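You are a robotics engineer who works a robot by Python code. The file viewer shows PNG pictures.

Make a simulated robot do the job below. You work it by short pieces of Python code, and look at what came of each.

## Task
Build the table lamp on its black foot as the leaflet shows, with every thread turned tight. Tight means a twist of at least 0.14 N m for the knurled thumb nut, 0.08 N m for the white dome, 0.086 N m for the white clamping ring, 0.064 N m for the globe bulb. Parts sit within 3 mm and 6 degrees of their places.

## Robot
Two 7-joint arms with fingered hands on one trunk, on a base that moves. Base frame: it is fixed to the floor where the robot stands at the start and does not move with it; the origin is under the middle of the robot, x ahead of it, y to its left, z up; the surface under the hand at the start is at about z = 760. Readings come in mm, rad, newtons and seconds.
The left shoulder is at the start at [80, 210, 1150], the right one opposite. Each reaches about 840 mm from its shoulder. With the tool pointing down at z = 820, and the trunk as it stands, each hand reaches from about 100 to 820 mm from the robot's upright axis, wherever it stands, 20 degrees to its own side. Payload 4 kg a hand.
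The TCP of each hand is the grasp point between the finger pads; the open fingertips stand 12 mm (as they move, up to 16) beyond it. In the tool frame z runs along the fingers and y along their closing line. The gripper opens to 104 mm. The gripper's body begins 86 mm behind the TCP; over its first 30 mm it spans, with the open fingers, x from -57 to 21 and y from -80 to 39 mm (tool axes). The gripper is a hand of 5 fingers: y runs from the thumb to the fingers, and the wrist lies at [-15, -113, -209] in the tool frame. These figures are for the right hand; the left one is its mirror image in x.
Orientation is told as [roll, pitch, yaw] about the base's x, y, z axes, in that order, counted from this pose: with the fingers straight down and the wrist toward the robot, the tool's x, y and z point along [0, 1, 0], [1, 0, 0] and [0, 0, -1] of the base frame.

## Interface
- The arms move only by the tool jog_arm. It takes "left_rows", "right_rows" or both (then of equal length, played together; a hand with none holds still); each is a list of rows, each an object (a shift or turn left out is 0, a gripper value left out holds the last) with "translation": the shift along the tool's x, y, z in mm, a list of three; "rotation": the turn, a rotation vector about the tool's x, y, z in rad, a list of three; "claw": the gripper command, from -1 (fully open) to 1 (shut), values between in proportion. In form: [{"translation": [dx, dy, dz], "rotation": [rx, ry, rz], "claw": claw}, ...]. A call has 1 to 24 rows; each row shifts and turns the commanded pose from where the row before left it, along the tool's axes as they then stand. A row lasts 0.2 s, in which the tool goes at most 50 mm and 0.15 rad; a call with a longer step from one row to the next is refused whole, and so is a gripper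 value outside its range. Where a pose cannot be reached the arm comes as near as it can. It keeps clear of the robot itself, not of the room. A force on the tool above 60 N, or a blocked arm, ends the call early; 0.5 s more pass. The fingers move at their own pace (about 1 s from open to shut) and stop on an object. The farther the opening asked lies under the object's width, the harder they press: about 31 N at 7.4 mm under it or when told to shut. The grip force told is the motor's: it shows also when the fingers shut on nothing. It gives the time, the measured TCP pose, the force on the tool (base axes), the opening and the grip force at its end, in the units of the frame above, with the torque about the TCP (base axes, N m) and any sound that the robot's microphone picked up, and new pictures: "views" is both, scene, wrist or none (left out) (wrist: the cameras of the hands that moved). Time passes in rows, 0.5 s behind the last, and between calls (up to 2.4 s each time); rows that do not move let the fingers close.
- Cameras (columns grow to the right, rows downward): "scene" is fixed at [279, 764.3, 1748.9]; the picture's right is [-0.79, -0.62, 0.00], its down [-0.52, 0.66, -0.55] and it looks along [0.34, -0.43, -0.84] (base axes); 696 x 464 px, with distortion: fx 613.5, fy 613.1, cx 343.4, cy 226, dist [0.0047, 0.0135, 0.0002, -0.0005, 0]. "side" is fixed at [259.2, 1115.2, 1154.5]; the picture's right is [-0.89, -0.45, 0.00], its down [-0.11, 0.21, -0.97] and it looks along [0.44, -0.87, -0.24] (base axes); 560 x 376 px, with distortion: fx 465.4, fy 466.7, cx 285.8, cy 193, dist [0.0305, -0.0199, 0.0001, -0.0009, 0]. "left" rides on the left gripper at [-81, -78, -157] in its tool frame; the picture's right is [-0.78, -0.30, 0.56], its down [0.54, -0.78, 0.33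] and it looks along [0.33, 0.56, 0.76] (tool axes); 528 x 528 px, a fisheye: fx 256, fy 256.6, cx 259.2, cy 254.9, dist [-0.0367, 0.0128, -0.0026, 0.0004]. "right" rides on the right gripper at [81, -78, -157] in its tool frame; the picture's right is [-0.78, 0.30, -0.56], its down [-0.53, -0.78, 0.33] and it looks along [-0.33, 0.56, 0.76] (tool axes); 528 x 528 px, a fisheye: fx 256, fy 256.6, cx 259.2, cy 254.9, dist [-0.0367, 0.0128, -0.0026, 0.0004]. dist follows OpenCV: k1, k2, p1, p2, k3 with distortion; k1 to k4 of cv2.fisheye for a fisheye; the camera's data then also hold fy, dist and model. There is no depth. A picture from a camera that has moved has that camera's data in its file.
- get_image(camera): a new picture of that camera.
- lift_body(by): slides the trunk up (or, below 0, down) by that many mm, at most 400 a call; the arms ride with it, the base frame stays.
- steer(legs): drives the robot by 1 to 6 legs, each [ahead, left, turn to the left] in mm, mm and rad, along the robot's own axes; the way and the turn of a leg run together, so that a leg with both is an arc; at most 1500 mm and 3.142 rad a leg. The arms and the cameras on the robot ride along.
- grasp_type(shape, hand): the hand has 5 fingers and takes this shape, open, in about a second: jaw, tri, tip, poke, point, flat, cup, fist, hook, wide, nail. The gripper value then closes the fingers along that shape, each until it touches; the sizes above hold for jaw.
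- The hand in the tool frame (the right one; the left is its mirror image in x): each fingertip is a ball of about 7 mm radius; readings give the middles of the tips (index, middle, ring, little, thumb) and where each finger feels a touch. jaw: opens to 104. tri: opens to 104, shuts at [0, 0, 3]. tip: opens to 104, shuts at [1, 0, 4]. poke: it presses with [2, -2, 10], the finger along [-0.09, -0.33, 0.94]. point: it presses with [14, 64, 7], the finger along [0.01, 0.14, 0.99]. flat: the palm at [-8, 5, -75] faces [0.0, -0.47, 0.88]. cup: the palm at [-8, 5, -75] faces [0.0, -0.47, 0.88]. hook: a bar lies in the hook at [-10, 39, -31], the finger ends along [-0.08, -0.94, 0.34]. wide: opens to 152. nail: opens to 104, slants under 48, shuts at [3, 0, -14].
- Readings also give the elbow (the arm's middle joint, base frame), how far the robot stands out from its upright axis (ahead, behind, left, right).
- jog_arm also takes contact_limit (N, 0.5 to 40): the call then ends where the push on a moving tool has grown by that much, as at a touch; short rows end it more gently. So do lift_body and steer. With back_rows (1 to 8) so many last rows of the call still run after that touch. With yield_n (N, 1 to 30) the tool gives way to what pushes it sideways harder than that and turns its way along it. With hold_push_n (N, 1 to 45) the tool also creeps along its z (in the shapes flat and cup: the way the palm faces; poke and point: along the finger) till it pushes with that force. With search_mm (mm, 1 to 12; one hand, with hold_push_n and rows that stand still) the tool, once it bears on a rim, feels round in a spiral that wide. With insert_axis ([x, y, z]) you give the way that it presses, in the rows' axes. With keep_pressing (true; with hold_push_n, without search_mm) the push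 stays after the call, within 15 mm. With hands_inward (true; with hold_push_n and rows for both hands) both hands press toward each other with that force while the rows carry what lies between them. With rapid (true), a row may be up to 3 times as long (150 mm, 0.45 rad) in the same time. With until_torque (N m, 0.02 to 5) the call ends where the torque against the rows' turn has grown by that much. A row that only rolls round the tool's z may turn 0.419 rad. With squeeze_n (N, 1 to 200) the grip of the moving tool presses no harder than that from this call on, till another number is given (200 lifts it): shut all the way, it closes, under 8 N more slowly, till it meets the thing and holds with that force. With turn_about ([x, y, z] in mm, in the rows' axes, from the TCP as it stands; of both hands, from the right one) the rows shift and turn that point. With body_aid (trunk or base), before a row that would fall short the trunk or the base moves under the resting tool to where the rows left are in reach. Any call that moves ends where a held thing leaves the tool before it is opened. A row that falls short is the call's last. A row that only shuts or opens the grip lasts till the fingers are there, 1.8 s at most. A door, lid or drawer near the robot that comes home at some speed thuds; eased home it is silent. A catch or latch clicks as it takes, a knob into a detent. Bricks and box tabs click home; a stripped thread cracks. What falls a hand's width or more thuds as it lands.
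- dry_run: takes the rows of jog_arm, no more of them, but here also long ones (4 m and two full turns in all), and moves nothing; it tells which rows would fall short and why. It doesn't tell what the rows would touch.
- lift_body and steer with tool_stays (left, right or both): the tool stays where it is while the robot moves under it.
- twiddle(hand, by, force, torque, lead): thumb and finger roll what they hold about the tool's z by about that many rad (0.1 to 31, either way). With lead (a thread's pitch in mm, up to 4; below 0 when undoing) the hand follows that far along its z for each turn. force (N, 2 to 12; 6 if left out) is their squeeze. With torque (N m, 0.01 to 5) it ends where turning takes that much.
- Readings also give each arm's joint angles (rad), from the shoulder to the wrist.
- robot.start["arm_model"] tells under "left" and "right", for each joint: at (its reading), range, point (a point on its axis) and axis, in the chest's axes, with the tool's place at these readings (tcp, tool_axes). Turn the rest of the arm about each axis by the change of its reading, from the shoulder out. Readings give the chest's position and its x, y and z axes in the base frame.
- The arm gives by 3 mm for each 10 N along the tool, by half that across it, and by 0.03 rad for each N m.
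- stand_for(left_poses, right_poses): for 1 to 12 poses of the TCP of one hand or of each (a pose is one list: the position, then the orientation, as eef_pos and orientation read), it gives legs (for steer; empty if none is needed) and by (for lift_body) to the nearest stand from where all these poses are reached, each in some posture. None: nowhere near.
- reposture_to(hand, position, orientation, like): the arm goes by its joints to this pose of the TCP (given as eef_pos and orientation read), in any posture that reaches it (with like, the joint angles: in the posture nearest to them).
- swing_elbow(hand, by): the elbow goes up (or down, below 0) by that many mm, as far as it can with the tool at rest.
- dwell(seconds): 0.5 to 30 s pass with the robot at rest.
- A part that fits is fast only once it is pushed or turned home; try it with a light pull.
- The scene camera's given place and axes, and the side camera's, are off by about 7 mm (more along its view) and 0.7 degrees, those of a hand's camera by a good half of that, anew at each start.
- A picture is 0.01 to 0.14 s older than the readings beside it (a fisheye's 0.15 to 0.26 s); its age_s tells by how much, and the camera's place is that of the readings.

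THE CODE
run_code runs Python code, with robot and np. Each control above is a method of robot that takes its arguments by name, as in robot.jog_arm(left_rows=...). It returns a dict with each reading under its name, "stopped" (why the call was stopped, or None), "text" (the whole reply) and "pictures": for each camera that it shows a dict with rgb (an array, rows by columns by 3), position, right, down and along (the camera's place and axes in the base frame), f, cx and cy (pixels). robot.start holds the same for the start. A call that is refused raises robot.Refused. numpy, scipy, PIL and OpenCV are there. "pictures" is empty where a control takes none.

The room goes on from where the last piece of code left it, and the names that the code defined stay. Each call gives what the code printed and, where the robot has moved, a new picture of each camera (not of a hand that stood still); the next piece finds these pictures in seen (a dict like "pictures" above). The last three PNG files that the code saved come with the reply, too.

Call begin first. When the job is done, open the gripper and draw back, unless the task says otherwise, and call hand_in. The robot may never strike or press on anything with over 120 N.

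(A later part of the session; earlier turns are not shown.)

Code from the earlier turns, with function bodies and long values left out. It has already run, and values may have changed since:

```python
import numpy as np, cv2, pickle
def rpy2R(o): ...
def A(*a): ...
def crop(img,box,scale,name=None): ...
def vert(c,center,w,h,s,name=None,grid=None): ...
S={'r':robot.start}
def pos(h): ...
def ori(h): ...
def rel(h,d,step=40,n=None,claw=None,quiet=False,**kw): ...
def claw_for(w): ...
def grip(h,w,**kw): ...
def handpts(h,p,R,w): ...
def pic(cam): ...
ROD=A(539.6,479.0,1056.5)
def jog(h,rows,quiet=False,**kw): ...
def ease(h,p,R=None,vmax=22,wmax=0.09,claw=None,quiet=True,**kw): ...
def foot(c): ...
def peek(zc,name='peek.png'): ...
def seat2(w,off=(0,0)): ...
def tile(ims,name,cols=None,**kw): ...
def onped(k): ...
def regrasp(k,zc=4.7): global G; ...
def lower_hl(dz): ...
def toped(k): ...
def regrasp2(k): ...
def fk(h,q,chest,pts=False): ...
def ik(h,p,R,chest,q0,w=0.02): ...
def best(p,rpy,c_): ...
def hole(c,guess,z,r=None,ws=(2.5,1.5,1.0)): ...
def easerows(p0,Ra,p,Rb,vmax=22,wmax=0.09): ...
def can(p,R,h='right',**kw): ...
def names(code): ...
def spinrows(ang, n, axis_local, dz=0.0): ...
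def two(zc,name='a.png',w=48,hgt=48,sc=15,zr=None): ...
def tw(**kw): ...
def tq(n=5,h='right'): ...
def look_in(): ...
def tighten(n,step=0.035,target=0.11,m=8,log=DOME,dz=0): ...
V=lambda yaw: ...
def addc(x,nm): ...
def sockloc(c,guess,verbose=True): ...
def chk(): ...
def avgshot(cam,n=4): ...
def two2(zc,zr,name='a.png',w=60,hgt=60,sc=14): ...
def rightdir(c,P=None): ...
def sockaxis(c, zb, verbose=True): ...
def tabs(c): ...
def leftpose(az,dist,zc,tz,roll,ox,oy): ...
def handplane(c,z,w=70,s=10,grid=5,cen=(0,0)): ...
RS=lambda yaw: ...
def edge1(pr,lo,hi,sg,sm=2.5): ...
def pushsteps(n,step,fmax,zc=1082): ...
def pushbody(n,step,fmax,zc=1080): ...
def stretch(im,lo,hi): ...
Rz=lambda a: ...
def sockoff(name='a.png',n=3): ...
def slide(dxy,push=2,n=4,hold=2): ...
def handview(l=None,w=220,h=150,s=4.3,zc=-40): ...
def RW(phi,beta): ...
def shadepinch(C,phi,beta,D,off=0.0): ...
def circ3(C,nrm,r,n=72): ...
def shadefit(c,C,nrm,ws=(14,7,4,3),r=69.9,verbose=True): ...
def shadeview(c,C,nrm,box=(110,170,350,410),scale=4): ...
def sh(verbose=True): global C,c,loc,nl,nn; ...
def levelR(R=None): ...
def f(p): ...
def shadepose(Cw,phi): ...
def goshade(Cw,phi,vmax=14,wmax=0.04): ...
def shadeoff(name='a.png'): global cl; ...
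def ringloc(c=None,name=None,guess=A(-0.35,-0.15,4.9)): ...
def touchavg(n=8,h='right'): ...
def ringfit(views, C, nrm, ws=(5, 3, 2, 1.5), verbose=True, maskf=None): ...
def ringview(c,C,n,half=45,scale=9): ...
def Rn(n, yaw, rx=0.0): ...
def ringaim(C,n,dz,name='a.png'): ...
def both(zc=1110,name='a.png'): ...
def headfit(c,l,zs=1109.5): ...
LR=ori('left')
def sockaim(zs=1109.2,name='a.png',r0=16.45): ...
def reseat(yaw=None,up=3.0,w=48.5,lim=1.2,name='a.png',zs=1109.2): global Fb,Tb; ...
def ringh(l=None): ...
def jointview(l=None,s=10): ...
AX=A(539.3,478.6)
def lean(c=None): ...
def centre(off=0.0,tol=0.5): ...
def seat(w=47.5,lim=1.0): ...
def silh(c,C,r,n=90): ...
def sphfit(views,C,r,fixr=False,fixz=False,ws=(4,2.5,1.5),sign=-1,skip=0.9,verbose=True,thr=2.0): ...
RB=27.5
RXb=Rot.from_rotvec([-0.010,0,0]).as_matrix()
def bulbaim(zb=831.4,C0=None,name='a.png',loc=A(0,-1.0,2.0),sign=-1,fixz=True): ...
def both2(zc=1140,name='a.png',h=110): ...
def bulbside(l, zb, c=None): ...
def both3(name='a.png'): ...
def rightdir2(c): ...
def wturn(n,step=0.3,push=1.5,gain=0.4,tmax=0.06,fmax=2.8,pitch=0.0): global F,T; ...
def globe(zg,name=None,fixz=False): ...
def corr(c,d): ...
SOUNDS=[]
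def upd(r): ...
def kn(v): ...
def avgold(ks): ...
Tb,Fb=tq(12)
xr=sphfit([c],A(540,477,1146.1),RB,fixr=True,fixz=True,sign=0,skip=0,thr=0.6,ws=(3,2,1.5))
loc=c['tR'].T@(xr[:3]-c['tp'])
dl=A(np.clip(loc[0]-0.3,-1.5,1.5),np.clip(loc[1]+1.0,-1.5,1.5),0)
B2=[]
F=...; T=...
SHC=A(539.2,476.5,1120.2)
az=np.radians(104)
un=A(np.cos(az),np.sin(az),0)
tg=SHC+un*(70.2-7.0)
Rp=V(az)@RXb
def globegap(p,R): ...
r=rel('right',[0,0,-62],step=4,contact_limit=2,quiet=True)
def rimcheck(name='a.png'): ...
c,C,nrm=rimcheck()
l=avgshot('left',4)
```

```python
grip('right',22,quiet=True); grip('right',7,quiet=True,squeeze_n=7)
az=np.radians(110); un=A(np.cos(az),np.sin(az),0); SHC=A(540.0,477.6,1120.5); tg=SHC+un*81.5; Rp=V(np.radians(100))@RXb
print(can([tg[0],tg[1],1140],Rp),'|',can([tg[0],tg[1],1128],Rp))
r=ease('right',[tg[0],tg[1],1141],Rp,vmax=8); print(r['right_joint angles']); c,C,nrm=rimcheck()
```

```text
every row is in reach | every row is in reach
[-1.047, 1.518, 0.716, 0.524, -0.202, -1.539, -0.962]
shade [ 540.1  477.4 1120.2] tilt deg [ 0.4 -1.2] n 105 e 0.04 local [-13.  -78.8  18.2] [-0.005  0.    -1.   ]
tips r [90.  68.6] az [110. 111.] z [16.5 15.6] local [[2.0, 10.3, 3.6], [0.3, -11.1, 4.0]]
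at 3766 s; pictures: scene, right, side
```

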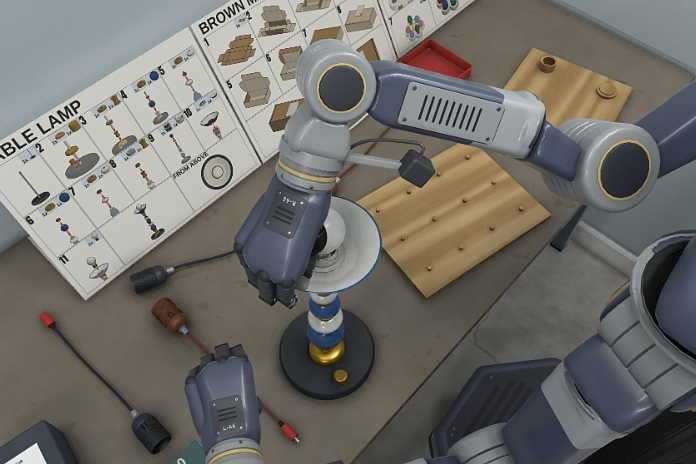

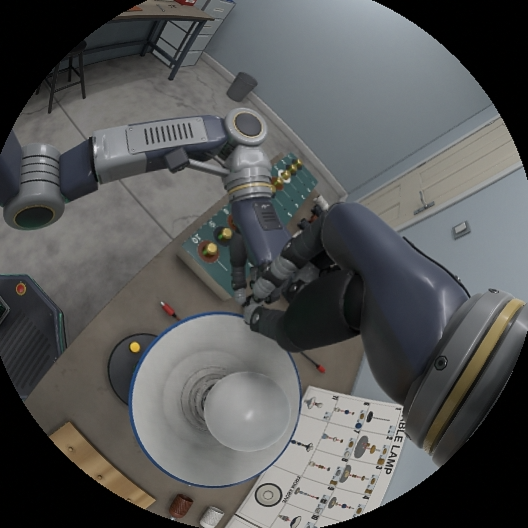

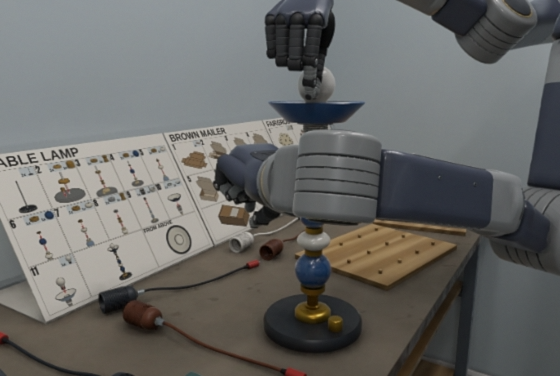

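```python
rel('right',un*1.8,n=1,quiet=True); Tb,Fb=tq(5)
r=rel('right',[0,0,-10],step=0.6,contact_limit=1.0,quiet=True); print(pos('right'),r.get('right_touch'))
for i in range(10):
    rel('right',un*0.25+A(0,0,-0.6),n=1,quiet=True); T,F=tq(2); c=avgshot('right',2); C,nrm,_,_=shadefit(c,SHC,A(0,0,1.),r=69.6,verbose=False)
    tl=np.degrees(nrm[:2]); print(pos('right'),(F-Fb).round(1),'tilt',tl.round(2),'along',round(tl@un[:2],2),'shade',C.round(1),S['r'].get('right_touch',[None]*5)[4])
    if tl@un[:2]>-0.15 or (F-Fb)[2]>6.5 or np.linalg.norm((F-Fb)[:2])>2.5: break
tile([jointview()],'a.png')
```

```text
right t 3772.5 pos [511.0, 556.5, 1134.9] rpy [-0.001, -0.018, 1.749] F [0.8, 0.9, 1.1] T [-0.02, -0.01, 0.03] open 4.8 grip 0.2 stop stopped in row 13 (right hand): the force on the tool changed by as much as was asked; the commanded pose now lies on the row's line, as far along as the tool got
    {'right_touch': [None, None, None, None, [-1.3, -13.3, 11.8]], "right joints allow a turn about the tool's z of": [1.92, -0.175], 'stopped in row 13 (right hand)': "the force on the tool changed by as much as was asked; the commanded pose now lies on the row's line, as far along as the tool got"}
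[ 511.   556.5 1134.9] [None, None, None, None, [-1.3, -13.3, 11.8]]
[ 510.9  556.5 1135.2] [-0.7  1.3  1.5] tilt [ 0.68 -1.04] along -1.21 shade [ 540.8  477.9 1120.5] [0.6, -13.9, 12.6]
[ 511.   556.4 1135.1] [-0.8  1.5  3.6] tilt [ 0.78 -0.92] along -1.13 shade [ 540.8  478.  1120.5] [1.0, -14.2, 12.2]
[ 511.2  557.1 1135.1] [-0.6  1.5  4.7] tilt [ 0.67 -0.86] along -1.04 shade [ 540.7  478.9 1120.5] [0.1, -13.9, 12.4]
[ 511.   557.2 1135.4] [-0.4  1.4  4.6] tilt [ 0.63 -0.59] along -0.77 shade [ 540.7  479.2 1120.5] [0.8, -13.9, 12.5]
[ 511.2  557.  1135.1] [-1.   1.8  4.6] tilt [ 0.55 -0.61] along -0.77 shade [ 540.5  479.  1120.7] [0.3, -14.0, 11.9]
[ 511.3  556.8 1133. ] [-0.8  1.8  4.7] tilt [ 0.4  -0.55] along -0.66 shade [ 540.1  478.4 1119.4] [1.9, -14.0, 11.1]
[ 510.2  556.6 1132.7] [-1.   1.9  5.6] tilt [ 0.13 -0.06] along -0.09 shade [ 539.9  478.9 1119.3] [0.2, -11.8, 11.7]
at 3787 s; pictures: scene, right, side, a.png
```

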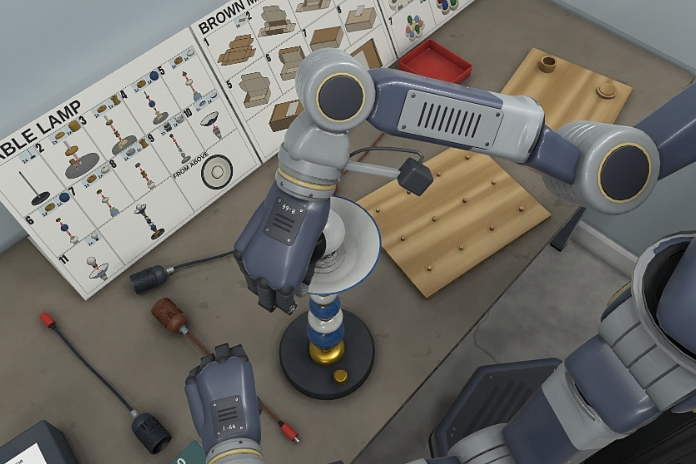

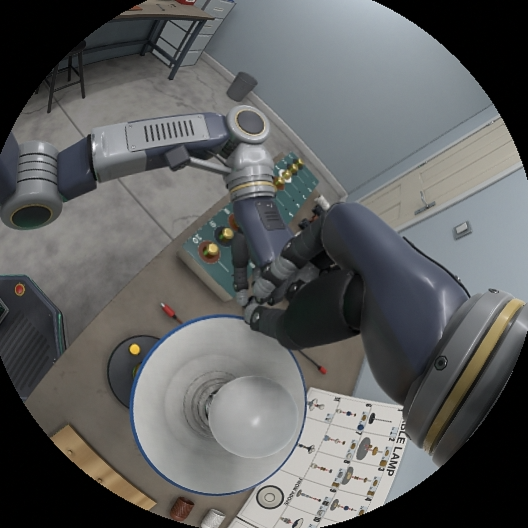

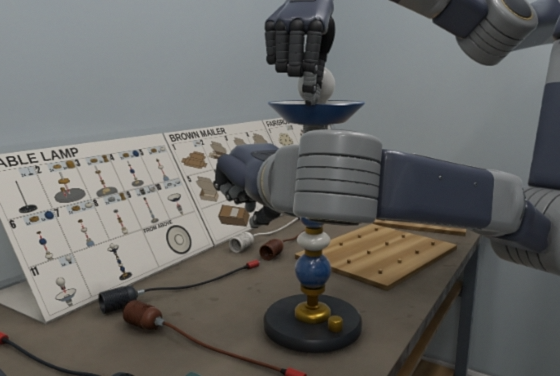

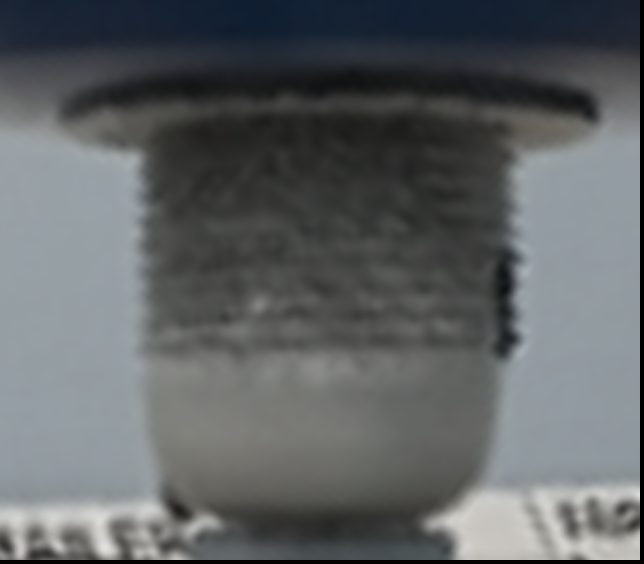

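```python
rel('right',un*0.3+A(0,0,-0.5),n=1,quiet=True); T,F=tq(3); print((F-Fb).round(1))
rel('right',[0,0,18],step=2,quiet=True); c,C,nrm=rimcheck()
rel('right',[0,0,55],step=8,quiet=True)
r=ease('right',[545,440,1225],V(0.9),vmax=14,wmax=0.08,claw=claw_for(95)); upd(robot.dwell(seconds=10))
c=avgshot('right',5); C,nrm,_,_=shadefit(c,SHC,A(0,0,1.),r=69.6); print(foot(c)); xr=sphfit([c],A(539.5,478.5,1146),RB,fixr=True,fixz=True,sign=0,skip=0,thr=0.6,ws=(3,2,1.5))
l=avgshot('left',6); print(kn(l)); shadefit(l,SHC,A(0,0,1.),r=69.6) if False else None
tile([vert(l,A(ROD[0],ROD[1],1100),170,170,5.5,grid=10),vert(l,A(ROD[0],ROD[1],970),190,440,2.2,grid=None)],'a.png'); print(SOUNDS)
```

```text
[-1.   2.   5.9]
shade [ 539.8  479.5 1120.4] tilt deg [-0.1  0.2] n 114 e 0.05 local [-12.7 -81.3  25.3] [ 0.001  0.024 -1.   ]
tips r [92.3 70.3] az [109. 111.] z [23.5 24.1] local [[2.0, 10.3, 3.6], [0.5, -11.8, 2.6]]
shade [ 538.7  477.6 1119.9] tilt deg [-0.2 -0.5] n 111 e 0.09 local [ 29.3  27.3 104.6] [-0.004 -0.003 -1.   ]
(array([538.256, 479.117, 778.5  ,  79.576]), np.float64(0.3022596638877957))
globe [ 538.5   477.68 1146.     27.5 ] n 83 e 0.3
(array([488.9, 504.9, 800. ,  10. ]), array([538. , 480.1, 778.5,  79.2]), np.float64(153.2))
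[]
at 3808 s; pictures: scene, right, side, a.png
```

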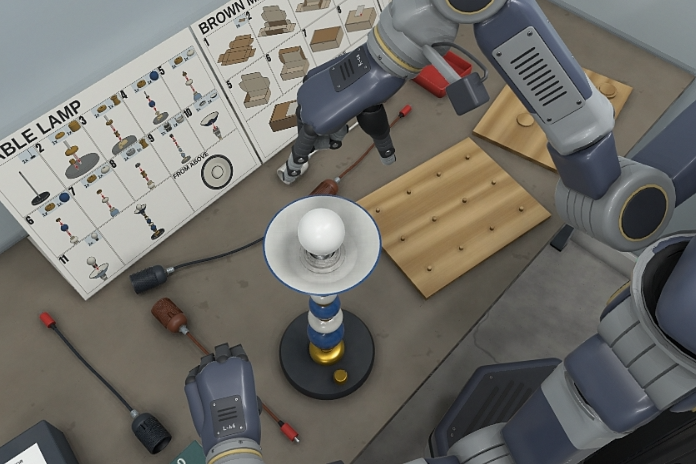

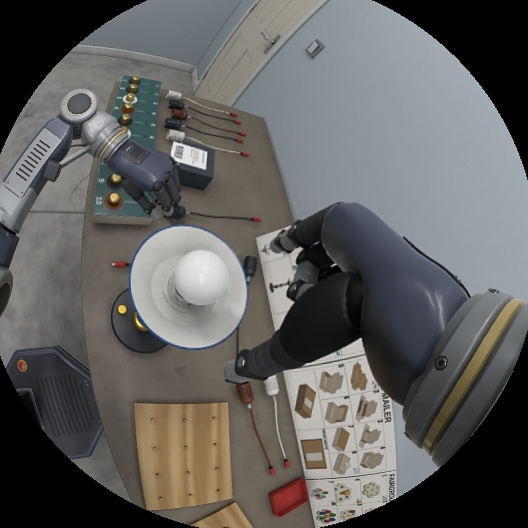

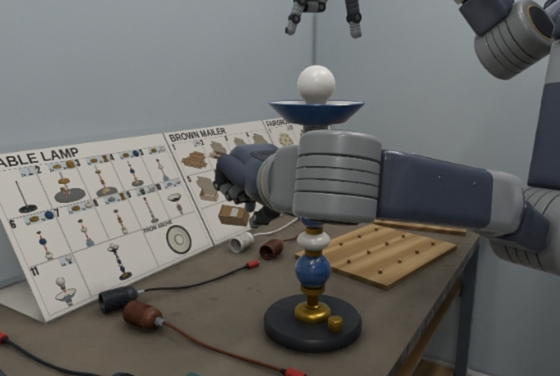

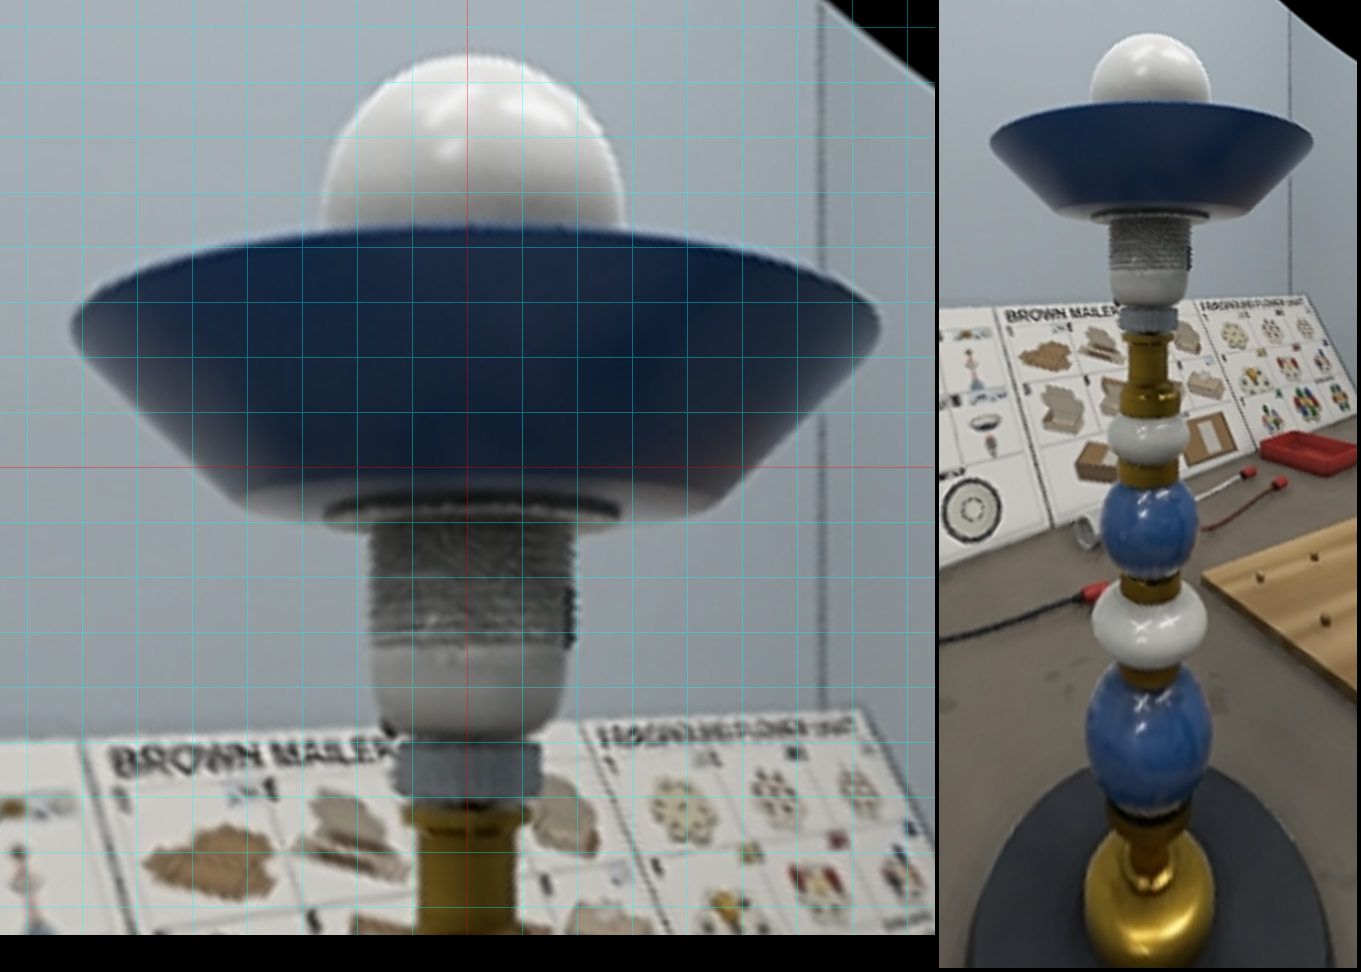

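```python
r=ease('right',[520,230,1210],V(0.6),vmax=25,quiet=False)
r=ease('left',[500,730,1060],LR,vmax=20,quiet=False); jog('left',[{'claw':-1}],quiet=True); jog('right',[{'claw':-1}],quiet=True)
r=ease('left',[430,760,1130],LR,vmax=20,quiet=False)
upd(robot.dwell(seconds=20))
c=avgshot('right',5); l=avgshot('left',5); s=pic('side'); sc=pic('scene')
shadefit(c,SHC,A(0,0,1.),r=69.6); print(foot(c)); print(SOUNDS)
tile([crop(s,(0,40,400,376),2),crop(sc,(0,0,450,464),2)],'a.png')
```

```text
right t 3810.7 pos [517.9, 230.5, 1211.1] rpy [0.001, -0.004, 0.602] F [0.2, 0.5, -0.3] T [0.02, 0.01, -0.02] open 94.7 grip 0.2 stop None
    {"right joints allow a turn about the tool's z of": [0.0, -0.349]}
left t 3813.4 pos [499.1, 731.1, 1057.7] rpy [0.003, -0.698, -0.648] F [-0.2, -0.2, -0.1] T [0.01, 0.0, -0.01] open 7.7 grip 0.0 stop None
    {"left joints allow a turn about the tool's z of": [1.571, -2.443]}
left t 3821.4 pos [431.4, 759.3, 1130.4] rpy [0.004, -0.695, -0.658] F [0.6, -0.2, 0.9] T [-0.02, 0.01, 0.01] open 96.3 grip 0.1 stop None
    {"left joints allow a turn about the tool's z of": [0.698, -4.014]}
shade [ 538.   476.1 1122.2] tilt deg [0.5 0. ] n 77 e 0.09 local [193.5 156.   88.8] [-0.004  0.01  -1.   ]
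(array([538.476, 477.573, 778.5  ,  79.983]), np.float64(0.3646633153525869))
[]
at 3843 s; pictures: scene, right, left, side, a.png
```

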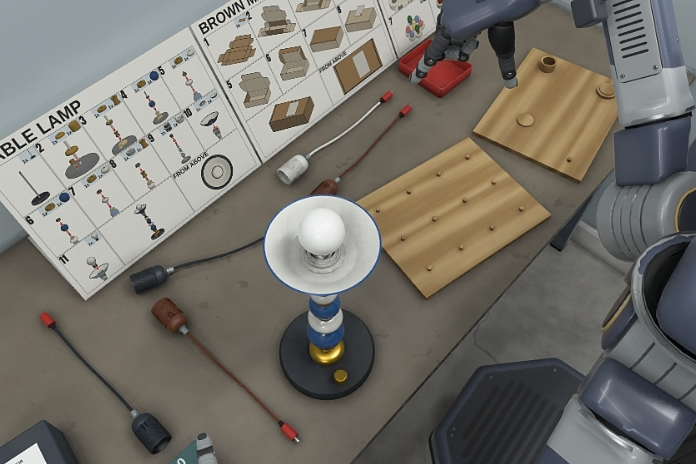

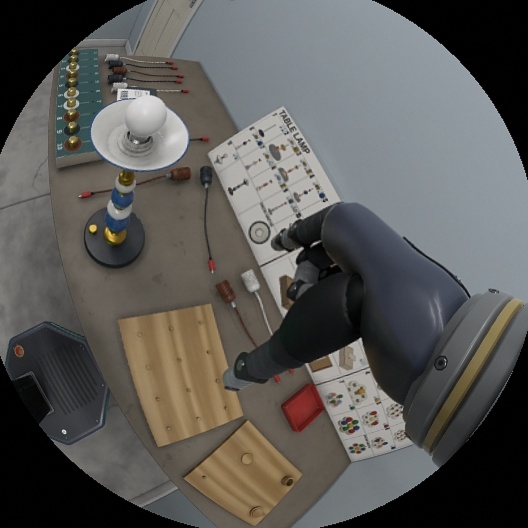

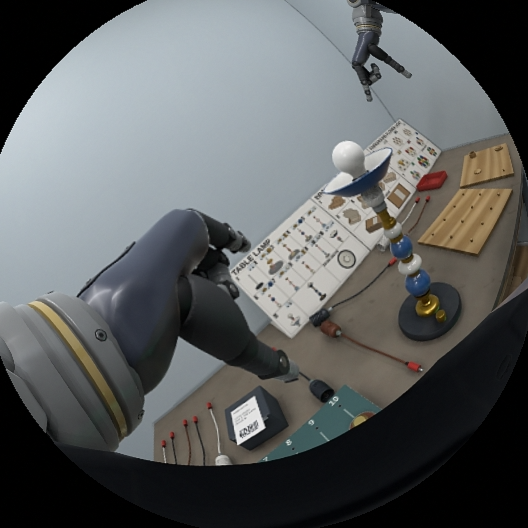

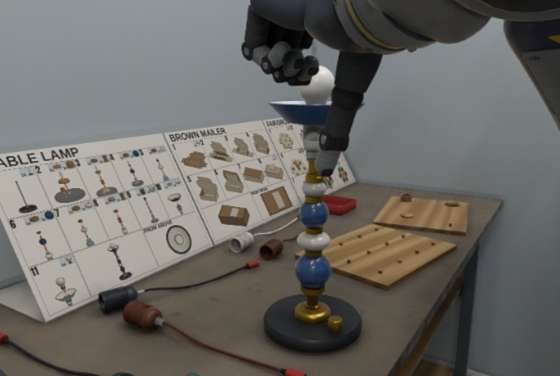

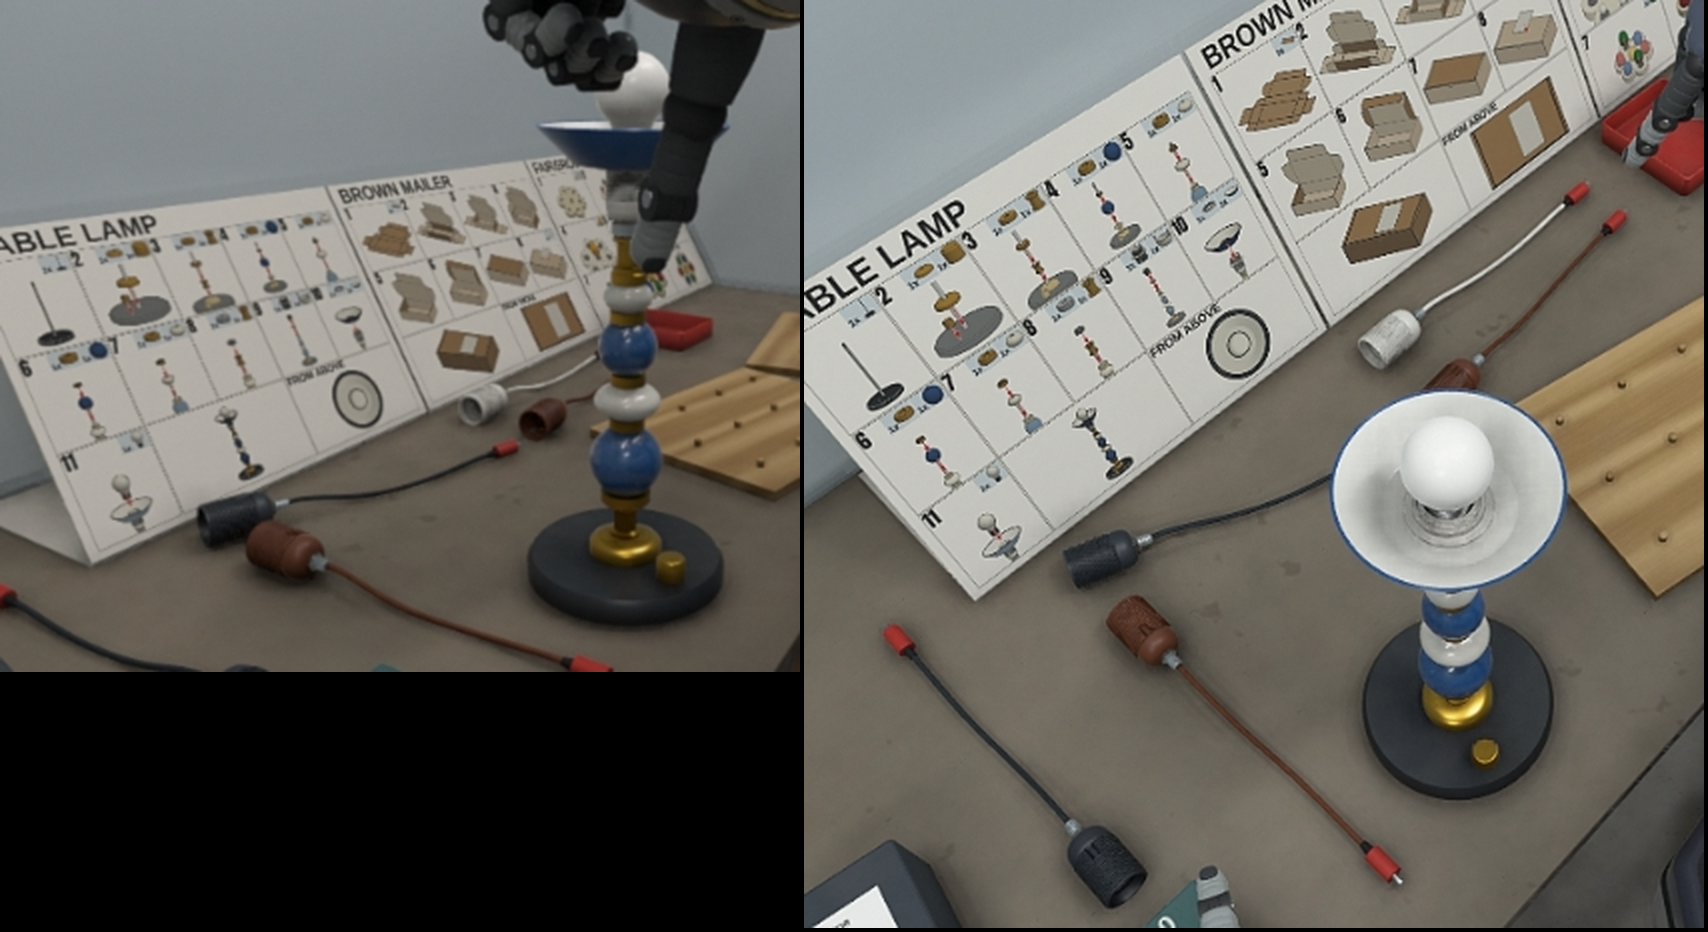

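```python
r=upd(robot.dwell(seconds=2)); print(r['left_mean force'],r['right_mean force'],r['left_joint angles'])
print(can([480,790,1090],rpy2R([0,-0.7,-0.1]),h='left'))
r=ease('left',[480,790,1090],rpy2R([0,-0.7,-0.1]),vmax=15,quiet=False)
r=upd(robot.dwell(seconds=3)); print(r['left_mean force'],r['right_mean force'],r['left_opening'],r['right_opening'],r.get('left_touch'),r.get('right_touch'),SOUNDS)
```

```text
[0.11, 0.03, -0.07] [0.15, -0.13, 0.05] [1.56, 0.946, -0.309, 1.103, 1.777, -1.979, -1.19]
every row is in reach
left t 3850.0 pos [478.8, 790.8, 1091.4] rpy [-0.001, -0.697, -0.099] F [0.0, 0.9, 0.6] T [0.05, 0.0, -0.01] open 96.3 grip 0.1 stop None
    {"left joints allow a turn about the tool's z of": [2.269, -2.269]}
[-0.09, 0.14, 0.18] [0.11, -0.03, 0.01] 96.3 100.6 None None []
at 3853 s; pictures: scene, left, side
```

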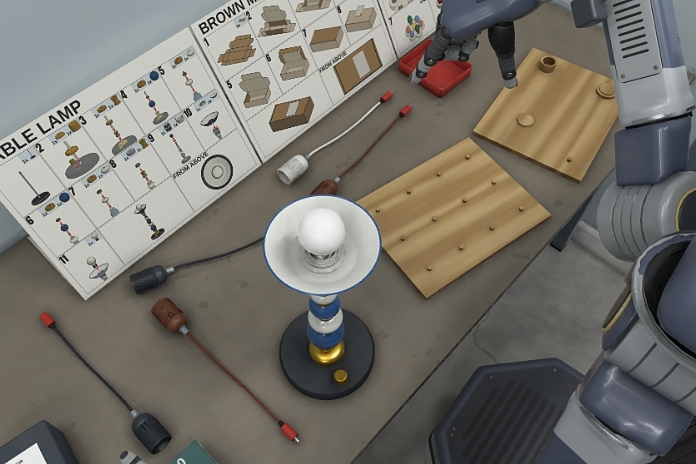

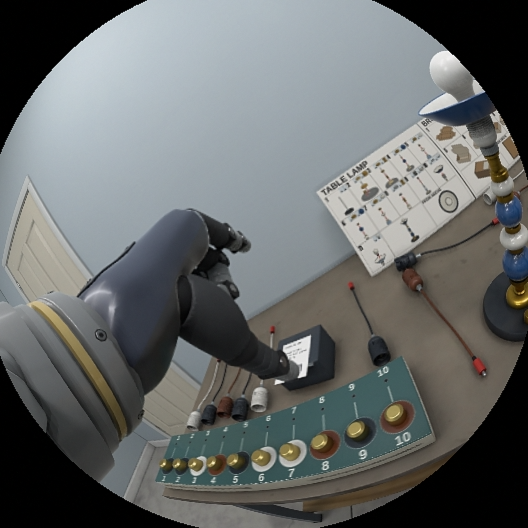

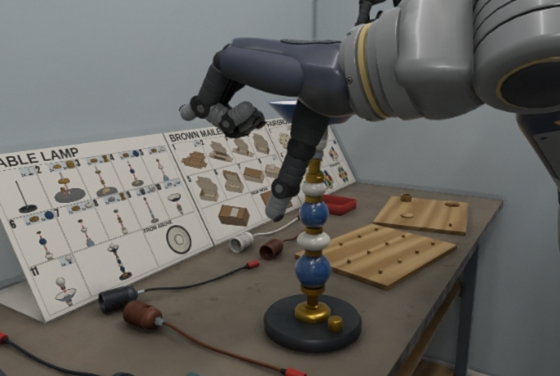

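Request:
hand_in()

```text
Handed in.
```

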